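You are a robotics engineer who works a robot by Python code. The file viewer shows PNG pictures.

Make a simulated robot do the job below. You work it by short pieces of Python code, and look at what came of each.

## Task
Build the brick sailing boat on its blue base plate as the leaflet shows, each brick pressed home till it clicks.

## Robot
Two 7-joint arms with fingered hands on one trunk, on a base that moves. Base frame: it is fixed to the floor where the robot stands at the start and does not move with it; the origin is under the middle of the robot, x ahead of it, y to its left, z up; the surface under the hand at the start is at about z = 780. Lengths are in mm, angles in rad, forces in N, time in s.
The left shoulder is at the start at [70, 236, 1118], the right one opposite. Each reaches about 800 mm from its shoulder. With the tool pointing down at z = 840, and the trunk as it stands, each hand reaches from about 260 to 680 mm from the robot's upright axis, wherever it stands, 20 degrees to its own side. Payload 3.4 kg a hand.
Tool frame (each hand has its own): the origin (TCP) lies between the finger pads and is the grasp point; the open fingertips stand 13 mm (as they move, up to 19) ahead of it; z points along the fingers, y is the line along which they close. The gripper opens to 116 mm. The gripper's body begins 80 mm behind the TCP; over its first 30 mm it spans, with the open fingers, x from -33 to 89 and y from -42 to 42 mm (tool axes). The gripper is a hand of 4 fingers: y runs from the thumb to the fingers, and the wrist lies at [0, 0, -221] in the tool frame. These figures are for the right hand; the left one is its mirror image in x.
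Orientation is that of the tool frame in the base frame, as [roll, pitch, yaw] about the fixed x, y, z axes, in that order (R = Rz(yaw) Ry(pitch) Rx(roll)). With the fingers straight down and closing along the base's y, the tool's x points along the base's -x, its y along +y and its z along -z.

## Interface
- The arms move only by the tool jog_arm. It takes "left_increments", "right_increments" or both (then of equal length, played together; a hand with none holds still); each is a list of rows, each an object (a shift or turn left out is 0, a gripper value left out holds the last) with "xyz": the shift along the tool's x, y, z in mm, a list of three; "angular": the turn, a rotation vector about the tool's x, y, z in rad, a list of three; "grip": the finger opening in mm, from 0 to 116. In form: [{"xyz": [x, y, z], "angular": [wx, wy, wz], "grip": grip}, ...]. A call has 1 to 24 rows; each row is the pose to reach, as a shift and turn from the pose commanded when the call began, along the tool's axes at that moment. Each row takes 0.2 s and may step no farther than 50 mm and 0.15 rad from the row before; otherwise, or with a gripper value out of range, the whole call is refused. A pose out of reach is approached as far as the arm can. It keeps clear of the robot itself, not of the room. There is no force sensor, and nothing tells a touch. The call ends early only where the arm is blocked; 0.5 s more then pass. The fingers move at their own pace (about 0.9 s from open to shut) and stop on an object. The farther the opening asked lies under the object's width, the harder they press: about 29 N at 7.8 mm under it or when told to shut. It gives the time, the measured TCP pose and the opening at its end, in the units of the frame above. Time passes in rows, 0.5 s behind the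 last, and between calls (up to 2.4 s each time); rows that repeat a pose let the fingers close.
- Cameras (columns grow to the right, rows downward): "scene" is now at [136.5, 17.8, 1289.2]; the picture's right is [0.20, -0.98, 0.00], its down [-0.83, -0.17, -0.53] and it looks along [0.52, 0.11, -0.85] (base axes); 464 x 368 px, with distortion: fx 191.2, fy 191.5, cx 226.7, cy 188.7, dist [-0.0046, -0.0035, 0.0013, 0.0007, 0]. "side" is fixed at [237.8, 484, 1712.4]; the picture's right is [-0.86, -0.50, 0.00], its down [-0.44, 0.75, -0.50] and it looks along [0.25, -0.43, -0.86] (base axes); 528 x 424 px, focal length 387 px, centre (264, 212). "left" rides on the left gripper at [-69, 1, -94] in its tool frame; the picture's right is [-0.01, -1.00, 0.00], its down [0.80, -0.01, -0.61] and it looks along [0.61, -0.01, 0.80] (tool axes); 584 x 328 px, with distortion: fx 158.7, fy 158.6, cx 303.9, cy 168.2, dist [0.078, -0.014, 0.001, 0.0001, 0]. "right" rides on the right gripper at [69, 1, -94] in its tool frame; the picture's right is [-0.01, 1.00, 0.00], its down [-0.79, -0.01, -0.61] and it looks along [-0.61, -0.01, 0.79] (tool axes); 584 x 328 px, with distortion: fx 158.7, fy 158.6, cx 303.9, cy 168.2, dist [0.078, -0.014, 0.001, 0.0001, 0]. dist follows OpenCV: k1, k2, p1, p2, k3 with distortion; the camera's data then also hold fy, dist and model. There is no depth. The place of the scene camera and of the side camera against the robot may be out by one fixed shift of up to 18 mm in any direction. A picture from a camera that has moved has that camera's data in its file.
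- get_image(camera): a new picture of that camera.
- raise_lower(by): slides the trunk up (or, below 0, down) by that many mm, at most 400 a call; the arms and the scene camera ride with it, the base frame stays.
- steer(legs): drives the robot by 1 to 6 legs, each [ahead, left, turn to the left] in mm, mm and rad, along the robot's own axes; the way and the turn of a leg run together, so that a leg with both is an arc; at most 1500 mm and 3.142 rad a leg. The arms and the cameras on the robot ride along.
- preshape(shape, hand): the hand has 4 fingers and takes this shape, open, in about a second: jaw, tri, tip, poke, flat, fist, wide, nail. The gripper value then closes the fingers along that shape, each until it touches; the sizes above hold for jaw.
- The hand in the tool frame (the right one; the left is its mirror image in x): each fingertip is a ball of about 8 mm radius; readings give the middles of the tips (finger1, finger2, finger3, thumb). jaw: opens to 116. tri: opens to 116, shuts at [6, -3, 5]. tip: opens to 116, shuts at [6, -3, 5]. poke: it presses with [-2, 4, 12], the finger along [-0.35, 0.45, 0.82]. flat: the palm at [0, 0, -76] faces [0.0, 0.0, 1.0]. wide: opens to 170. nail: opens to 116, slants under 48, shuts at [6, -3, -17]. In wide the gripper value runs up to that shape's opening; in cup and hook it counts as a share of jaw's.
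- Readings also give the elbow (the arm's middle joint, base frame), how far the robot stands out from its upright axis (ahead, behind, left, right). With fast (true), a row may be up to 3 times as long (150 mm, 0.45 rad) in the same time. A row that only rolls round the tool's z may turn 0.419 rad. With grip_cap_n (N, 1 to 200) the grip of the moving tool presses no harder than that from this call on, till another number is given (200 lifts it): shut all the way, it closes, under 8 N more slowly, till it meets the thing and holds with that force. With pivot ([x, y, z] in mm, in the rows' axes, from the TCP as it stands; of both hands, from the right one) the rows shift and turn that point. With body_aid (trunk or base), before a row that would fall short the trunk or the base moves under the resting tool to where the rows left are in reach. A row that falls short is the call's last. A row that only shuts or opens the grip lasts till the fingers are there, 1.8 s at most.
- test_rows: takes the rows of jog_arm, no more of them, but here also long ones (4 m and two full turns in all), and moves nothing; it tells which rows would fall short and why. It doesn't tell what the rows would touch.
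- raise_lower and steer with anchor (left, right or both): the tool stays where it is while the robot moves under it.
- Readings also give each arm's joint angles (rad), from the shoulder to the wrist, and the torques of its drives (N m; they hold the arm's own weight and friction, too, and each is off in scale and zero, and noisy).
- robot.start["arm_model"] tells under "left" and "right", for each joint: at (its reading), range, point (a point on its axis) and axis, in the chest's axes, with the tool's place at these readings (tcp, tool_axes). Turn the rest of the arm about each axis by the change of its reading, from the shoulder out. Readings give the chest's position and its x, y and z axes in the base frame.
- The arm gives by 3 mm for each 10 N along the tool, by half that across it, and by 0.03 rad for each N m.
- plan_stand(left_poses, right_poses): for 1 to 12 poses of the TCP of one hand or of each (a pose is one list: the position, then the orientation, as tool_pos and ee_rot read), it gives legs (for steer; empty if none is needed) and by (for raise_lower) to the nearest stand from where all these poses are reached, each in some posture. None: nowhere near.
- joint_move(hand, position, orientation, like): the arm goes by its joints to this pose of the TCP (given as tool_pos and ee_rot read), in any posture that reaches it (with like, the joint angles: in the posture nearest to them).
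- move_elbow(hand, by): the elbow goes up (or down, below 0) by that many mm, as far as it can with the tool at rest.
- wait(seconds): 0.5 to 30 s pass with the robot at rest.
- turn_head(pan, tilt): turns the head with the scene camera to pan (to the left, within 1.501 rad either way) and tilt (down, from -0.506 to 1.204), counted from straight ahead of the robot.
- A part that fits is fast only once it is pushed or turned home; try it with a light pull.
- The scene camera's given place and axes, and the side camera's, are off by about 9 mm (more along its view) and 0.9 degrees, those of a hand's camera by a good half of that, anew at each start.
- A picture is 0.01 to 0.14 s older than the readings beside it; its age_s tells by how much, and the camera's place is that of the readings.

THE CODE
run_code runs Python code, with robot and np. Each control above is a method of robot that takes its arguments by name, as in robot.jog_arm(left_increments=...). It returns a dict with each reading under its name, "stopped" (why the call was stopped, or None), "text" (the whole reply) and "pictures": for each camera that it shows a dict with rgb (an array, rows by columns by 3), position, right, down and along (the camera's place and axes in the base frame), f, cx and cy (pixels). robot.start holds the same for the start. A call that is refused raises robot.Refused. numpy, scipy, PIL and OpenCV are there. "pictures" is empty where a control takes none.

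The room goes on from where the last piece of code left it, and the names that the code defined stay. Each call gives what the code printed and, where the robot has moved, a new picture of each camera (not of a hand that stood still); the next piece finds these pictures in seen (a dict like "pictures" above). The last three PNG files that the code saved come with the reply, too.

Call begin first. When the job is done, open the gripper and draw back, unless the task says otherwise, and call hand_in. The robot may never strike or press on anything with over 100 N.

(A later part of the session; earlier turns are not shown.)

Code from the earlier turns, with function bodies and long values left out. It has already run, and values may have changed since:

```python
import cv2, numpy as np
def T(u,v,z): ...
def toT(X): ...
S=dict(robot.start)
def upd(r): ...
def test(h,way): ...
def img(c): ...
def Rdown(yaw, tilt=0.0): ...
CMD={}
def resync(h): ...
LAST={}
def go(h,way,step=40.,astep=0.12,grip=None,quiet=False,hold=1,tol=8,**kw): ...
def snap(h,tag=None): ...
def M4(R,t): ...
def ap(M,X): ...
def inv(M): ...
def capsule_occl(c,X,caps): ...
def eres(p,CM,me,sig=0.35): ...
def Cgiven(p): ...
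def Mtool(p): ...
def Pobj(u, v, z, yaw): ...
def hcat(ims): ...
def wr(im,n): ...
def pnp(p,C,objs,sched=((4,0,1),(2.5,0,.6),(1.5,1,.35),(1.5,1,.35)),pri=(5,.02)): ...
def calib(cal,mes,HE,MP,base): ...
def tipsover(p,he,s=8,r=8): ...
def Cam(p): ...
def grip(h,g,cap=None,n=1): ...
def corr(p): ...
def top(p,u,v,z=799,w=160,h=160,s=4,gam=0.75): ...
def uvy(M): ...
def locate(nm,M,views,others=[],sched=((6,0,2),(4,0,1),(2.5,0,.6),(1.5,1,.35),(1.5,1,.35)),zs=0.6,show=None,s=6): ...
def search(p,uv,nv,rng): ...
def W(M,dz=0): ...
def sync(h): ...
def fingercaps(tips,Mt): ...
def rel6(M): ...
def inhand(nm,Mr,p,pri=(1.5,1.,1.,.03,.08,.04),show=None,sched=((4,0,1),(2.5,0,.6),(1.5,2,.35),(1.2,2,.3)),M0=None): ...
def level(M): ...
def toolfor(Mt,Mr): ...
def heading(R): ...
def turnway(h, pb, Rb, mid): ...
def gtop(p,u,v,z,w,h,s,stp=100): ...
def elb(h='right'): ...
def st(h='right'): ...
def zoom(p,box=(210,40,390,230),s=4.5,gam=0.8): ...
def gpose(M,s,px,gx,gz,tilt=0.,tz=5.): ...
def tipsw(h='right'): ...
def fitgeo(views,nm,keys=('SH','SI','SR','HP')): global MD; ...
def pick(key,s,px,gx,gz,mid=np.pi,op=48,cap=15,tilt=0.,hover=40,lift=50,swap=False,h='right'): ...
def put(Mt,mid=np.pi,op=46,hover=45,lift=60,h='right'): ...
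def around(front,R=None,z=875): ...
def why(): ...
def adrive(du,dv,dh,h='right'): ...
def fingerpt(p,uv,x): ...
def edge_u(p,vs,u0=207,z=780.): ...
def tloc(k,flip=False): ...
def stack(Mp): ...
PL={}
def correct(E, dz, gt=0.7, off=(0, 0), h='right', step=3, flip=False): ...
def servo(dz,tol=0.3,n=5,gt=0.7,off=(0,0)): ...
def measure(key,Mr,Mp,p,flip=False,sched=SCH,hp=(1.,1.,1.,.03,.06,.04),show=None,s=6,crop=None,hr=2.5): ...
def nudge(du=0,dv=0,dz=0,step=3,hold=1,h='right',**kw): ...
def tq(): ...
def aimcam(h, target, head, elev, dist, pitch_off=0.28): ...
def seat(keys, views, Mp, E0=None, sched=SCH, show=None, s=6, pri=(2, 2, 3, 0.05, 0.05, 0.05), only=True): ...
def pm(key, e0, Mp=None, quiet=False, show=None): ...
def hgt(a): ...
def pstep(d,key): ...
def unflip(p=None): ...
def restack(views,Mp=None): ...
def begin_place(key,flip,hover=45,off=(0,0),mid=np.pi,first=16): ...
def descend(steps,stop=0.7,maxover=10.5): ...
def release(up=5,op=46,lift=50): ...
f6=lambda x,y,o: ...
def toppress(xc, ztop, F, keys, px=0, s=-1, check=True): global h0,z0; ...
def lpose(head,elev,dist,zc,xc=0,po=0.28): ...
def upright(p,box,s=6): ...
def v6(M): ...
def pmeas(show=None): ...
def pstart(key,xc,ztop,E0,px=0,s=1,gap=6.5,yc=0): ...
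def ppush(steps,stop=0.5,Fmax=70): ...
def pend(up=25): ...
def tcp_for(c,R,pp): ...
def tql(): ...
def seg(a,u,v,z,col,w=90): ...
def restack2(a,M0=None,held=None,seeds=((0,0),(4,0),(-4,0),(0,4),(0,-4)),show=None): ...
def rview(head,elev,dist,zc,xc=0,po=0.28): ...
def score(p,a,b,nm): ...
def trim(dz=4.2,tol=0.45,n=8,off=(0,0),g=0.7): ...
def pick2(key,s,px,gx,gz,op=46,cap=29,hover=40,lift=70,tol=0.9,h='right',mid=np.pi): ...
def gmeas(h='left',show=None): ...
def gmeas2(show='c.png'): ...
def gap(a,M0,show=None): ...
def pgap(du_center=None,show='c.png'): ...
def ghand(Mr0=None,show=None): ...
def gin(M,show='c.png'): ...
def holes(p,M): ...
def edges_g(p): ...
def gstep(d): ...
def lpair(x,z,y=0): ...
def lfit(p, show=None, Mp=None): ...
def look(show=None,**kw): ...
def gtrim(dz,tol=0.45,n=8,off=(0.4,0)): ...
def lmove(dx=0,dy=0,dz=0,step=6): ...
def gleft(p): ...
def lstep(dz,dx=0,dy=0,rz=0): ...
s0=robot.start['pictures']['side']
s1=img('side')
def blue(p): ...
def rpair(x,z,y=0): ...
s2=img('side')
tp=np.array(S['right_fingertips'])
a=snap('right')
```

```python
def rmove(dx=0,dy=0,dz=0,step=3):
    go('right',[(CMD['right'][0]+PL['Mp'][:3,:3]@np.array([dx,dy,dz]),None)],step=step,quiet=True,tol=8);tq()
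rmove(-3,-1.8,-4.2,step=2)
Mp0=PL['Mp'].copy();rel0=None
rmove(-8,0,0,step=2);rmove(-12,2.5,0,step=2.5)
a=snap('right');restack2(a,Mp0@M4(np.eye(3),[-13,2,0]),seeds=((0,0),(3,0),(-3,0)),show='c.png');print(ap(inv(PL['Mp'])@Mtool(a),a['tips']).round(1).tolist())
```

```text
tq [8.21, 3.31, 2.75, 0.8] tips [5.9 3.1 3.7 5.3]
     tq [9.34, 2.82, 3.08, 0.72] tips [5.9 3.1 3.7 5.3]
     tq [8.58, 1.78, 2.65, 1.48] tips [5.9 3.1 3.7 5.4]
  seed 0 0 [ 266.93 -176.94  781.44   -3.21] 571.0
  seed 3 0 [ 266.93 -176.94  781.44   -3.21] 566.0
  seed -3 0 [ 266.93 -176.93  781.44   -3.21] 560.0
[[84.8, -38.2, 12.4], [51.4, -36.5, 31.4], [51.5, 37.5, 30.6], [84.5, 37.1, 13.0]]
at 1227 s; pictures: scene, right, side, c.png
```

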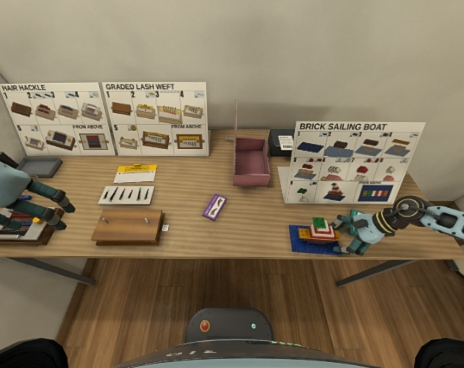

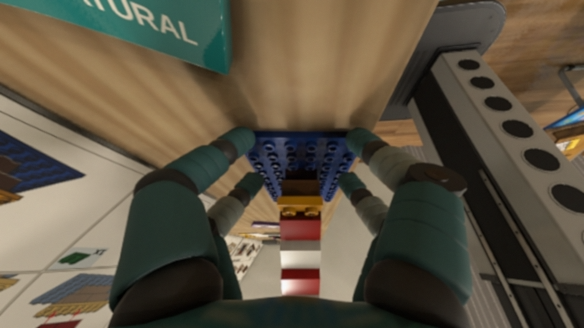

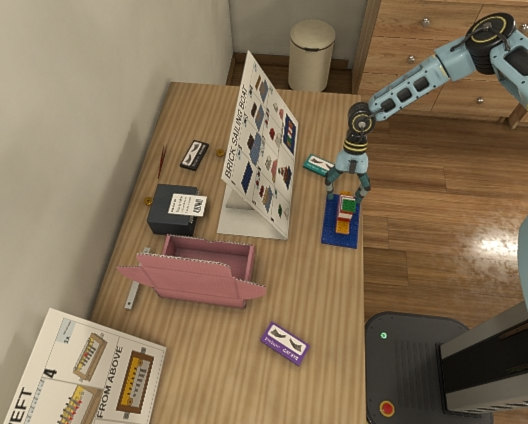

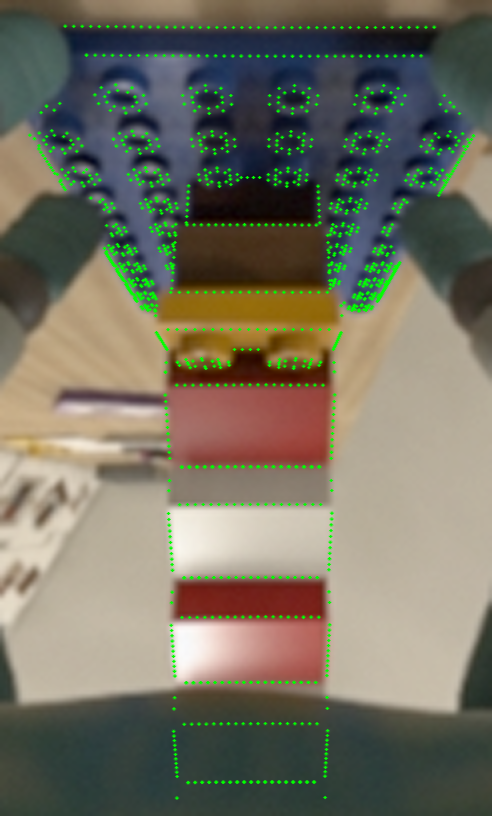

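```python
Mp0=PL['Mp'].copy()
rmove(-17,3.7,0,step=2.5);rmove(-16,3.5,0,step=2.5)
rmove(10,0,4,step=4);rmove(25,0,45,step=10)
a=snap('right');restack2(a,Mp0@M4(np.eye(3),[-33,7,0]),seeds=((0,0),(3,0),(-3,0)),show='c.png')
rmove(30,0,90,step=20)
go('right',[(T(240,-330,1010),Rdown(2.2))])
s3_=img('side');print(blue(s0),blue(s3_))
```

```text
tq [7.26, 1.07, 2.02, 1.47] tips [5.9 3.1 3.7 5.4]
     tq [8.36, 1.61, 1.63, 1.93] tips [3.3 3.1 3.7 5.4]
     tq [8.81, 2.52, 2.79, 1.2] tips [3.8 3.1 3.7 4.7]
     tq [9.3, 2.77, 3.66, 0.51] tips [3.8 3.1 3.7 4.7]
  seed 0 0 [ 271.89 -144.65  780.1    -2.79] 729.0
  seed 3 0 [ 271.9  -144.66  780.11   -2.79] 729.0
  seed -3 0 [ 271.89 -144.65  780.1    -2.79] 734.0
     tq [7.96, 1.56, 4.39, -0.38] tips [3.8 3.1 3.7 4.7]
right at [ 240.5  -331.59 1010.8 ] err [ 0.5  -1.59  0.8 ] mrad [ 4. -3.  1.] open 59.1
[ 283.  -118.1  157.7   93.6    1.5] [ 269.9 -152.   157.5   92.6    3. ]
at 1238 s; pictures: scene, right, side, c.png
```

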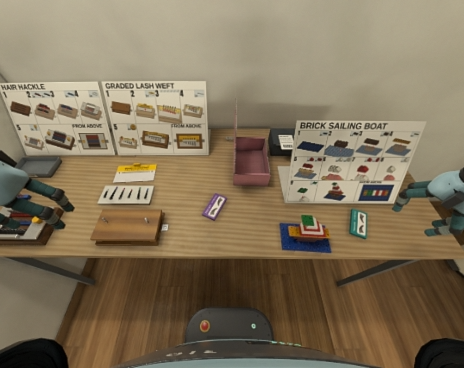

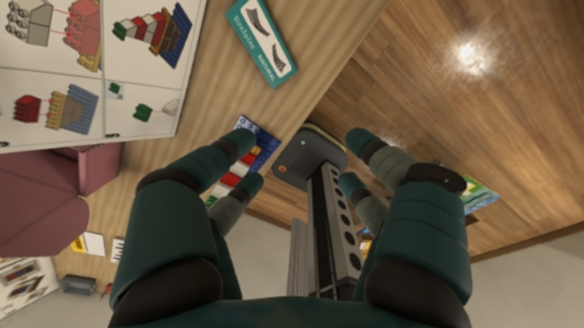

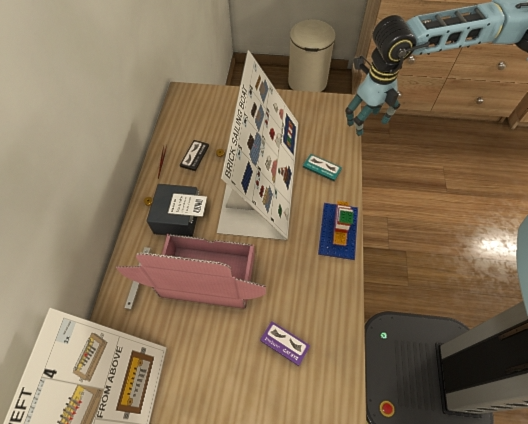

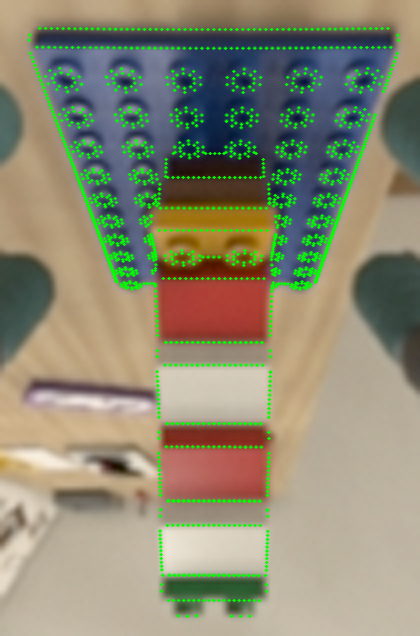

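```python
resync('left');done=False
for hd,el,di in ((-0.8,0.2,235),(-0.9,0.2,235),(-1.0,0.2,235)):
    w=lpose(hd,el,di,72,-5,po=0.3)
    way=[(T(250,250,1040),Rdown(np.pi)),(T(265,70,990),Rdown(np.pi-0.5,-0.2)),(T(240,-20,965),w[1]),w];t=test('left',way);print(hd,toT(w[0]),t[:120])
    if t.startswith('every'): done=True;break
if done:
    go('left',way);l12=snap('left');restack2(l12,seeds=((0,0),(2,0)),show='c.png');wr(upright(l12,(215,30,395,175),6),'b.png')
```

```text
-0.8 [192.91 -56.64 914.17] every row is in reach
left fingertips at the last pose, as now bent (base frame): [[179.0, -15.0, 896.0], [196.0, -22.0,
left at [191.15 -57.9  916.9 ] err [-1.76 -1.26  2.73] mrad [-0.  1. -0.] open 70.6
  seed 0 0 [ 270.48 -143.28  780.04   -2.99] 1184.0
  seed 2 0 [ 270.47 -143.28  780.04   -3.  ] 1183.0
at 1243 s; pictures: scene, left, side, c.png, b.png
```

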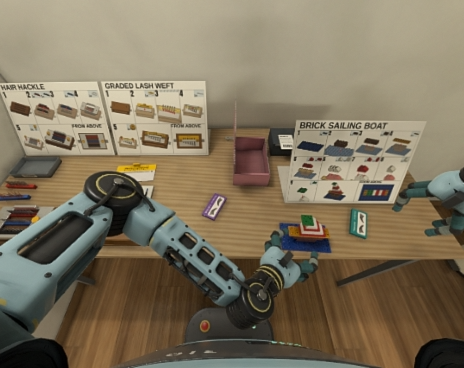

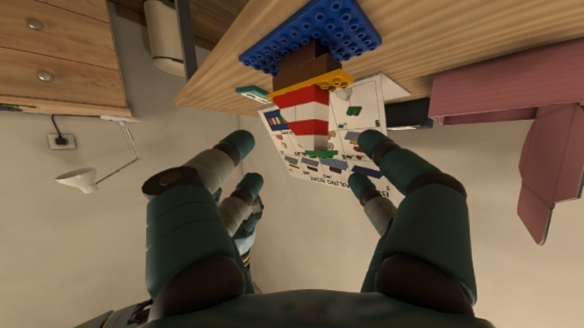

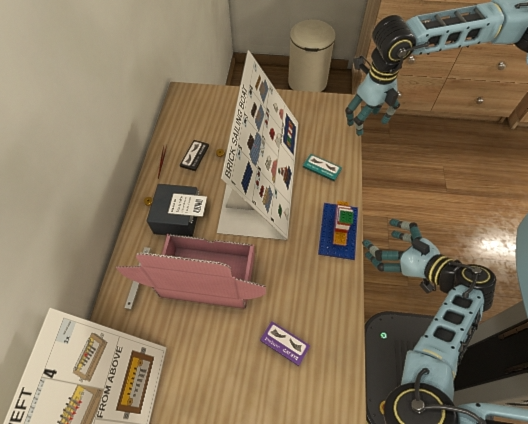

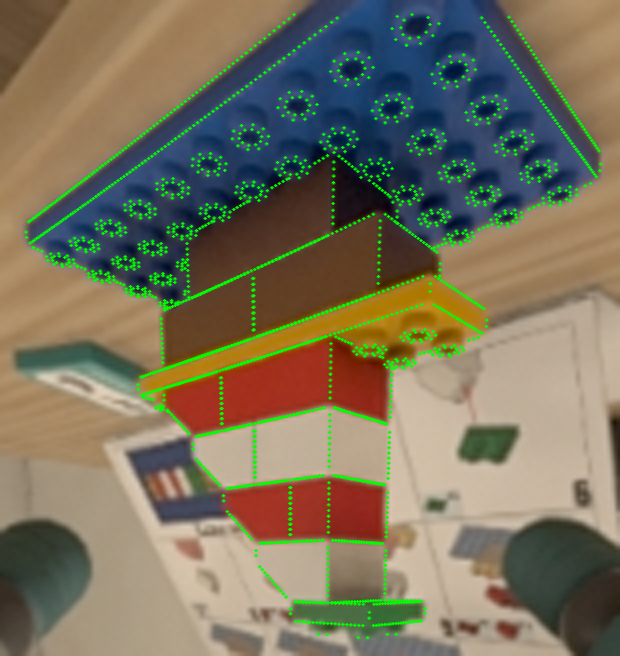

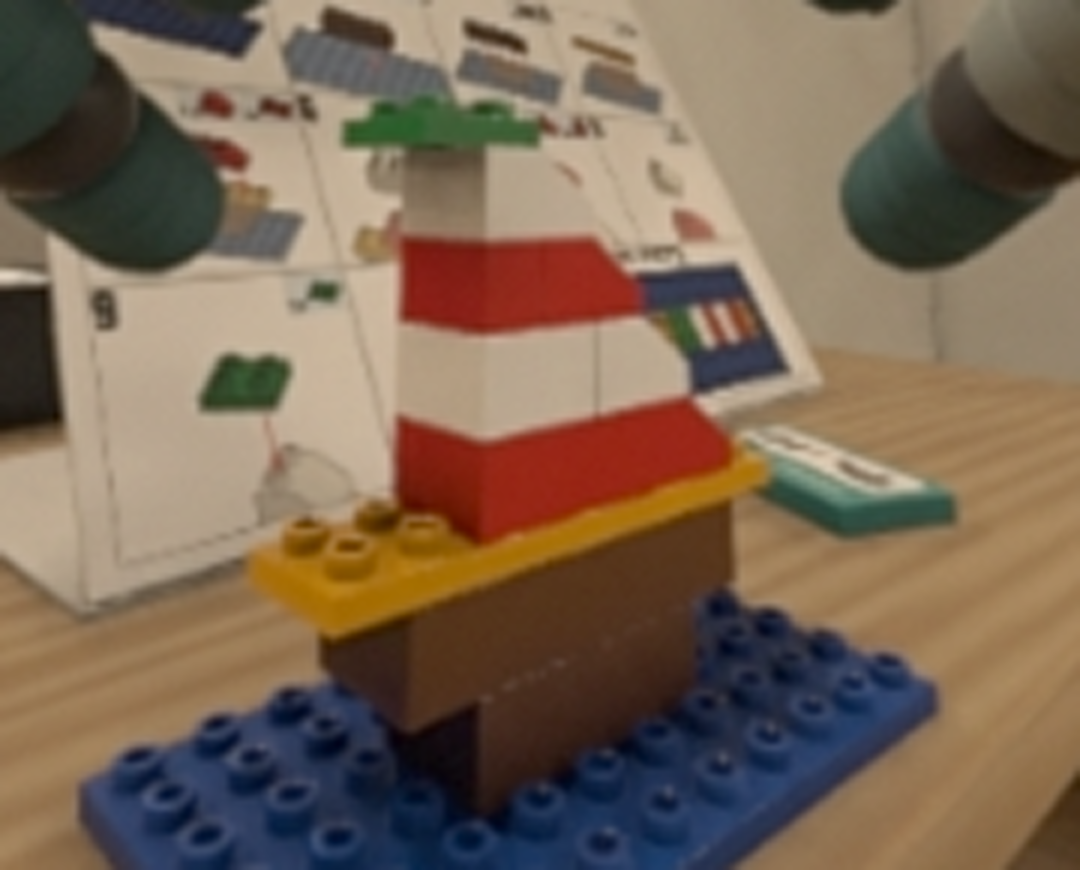

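```python
way=[(T(240,-20,965),None),(T(265,70,990),Rdown(np.pi-0.5,-0.2)),(T(250,250,1040),Rdown(np.pi)),(T(190,470,1090),Rdown(np.pi))]
t=test('left',way);print(t[:150])
if t.startswith('every'): go('left',way,grip=90)
way=[(T(180,-340,1070),Rdown(2.6))];t=test('right',way);print(t[:150])
if t.startswith('every'): go('right',way,grip=90)
upd(robot.wait(seconds=3));st('left');st('right')
sf=img('side');sc_=img('scene');print(blue(sf))
wr(hcat([zoom(sf,(110,60,400,420),2.2,1),zoom(sc_,(260,110,440,270),4.5,0.9)]),'b.png')
```

```text
every row is in reach
left fingertips at the last pose, as now bent (base frame): [[-10.0, 460.0, 1083.0], [25.0, 475.0, 1083.0], [-9.0, 554.0, 1083.0
left at [ 190.29  468.74 1091.5 ] err [ 0.29 -1.26  1.5 ] mrad [-5.  3.  0.] open 90.3
every row is in reach
right fingertips at the last pose, as now bent (base frame): [[313.0, -280.0, 1067.0], [275.0, -275.0, 1067.0], [285.0, -201.0, 
right at [ 180.19 -340.55 1068.3 ] err [ 0.19 -0.55 -1.7 ] mrad [-1. -3.  4.] open 89.7
tcp [ 190.77  468.86 1091.2 ] elbow [ -63.52  619.55 1233.  ] q [1.761, 1.714, -1.442, 2.325, 1.775, -1.82, -0.944] chest z 1232.1
tcp [ 180.19 -340.55 1068.2 ] elbow [-118.51 -391.91 1253.3 ] q [1.408, 1.96, -1.241, 2.196, -1.415, 1.677, -0.768] chest z 1232.1
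[ 270.  -152.   157.6   92.6    3. ]
at 1253 s; pictures: scene, right, left, side, b.png
```

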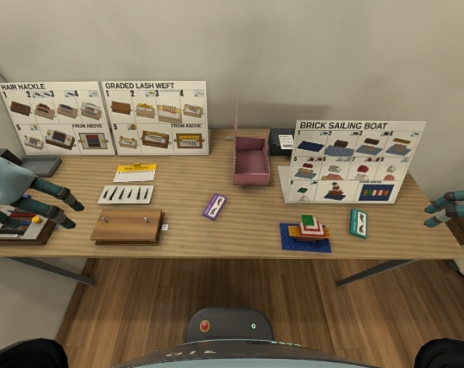

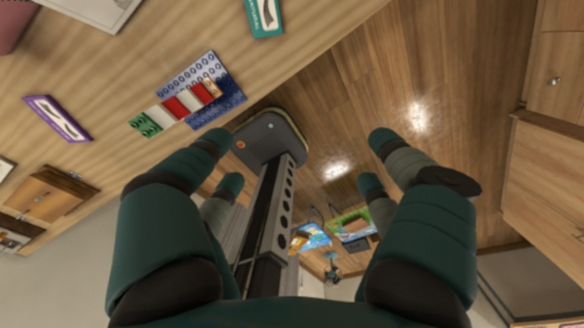

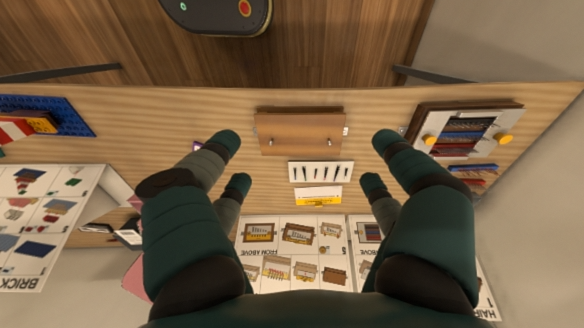

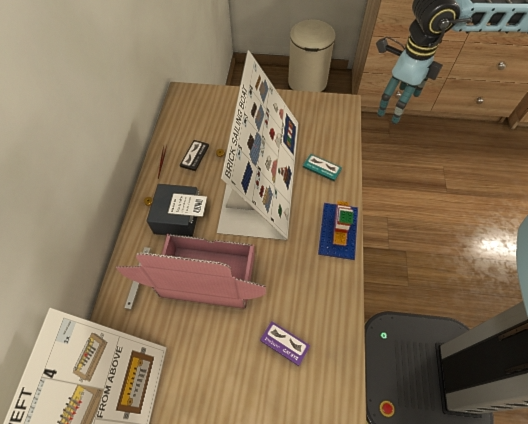

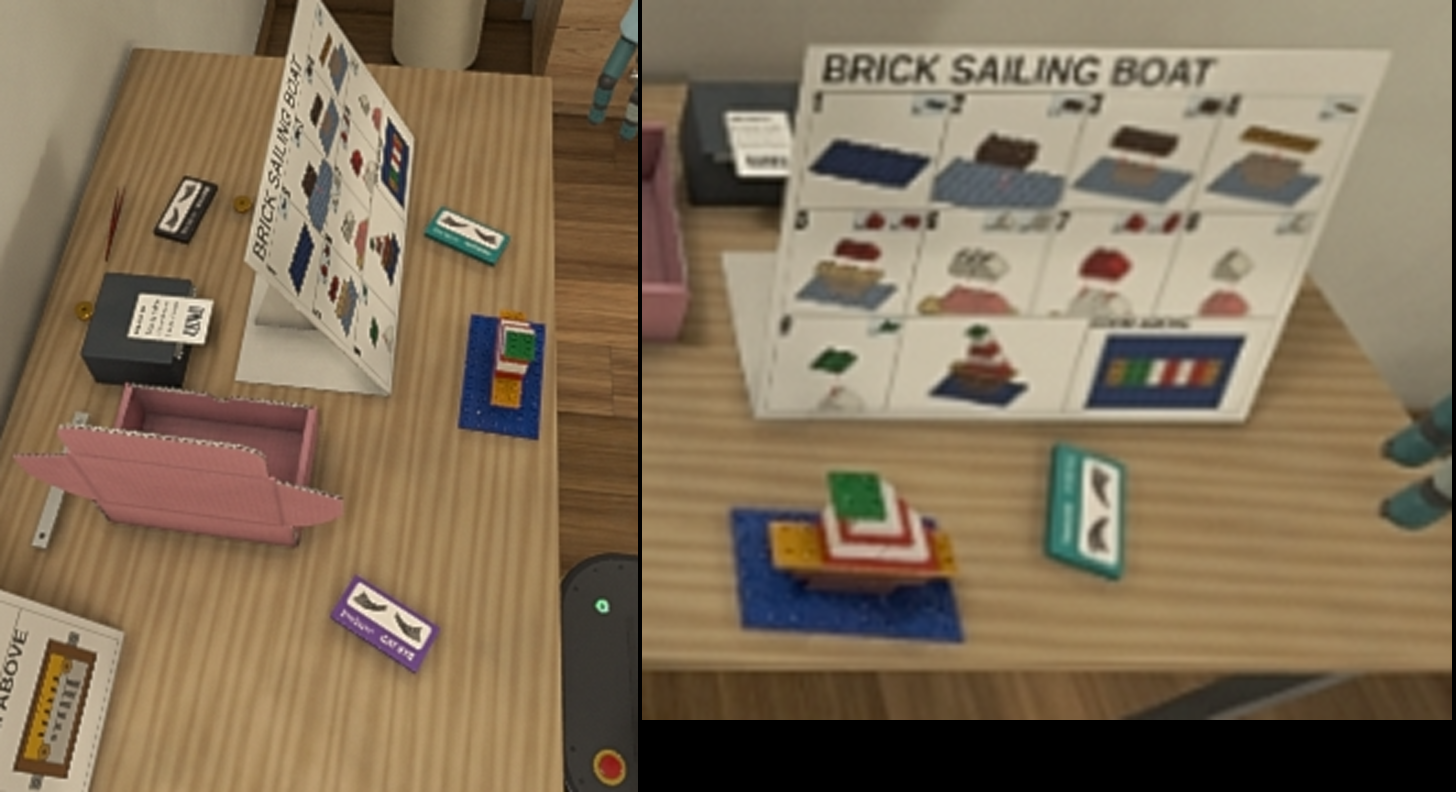

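Request:
hand_in()

```text
Handed in.
```

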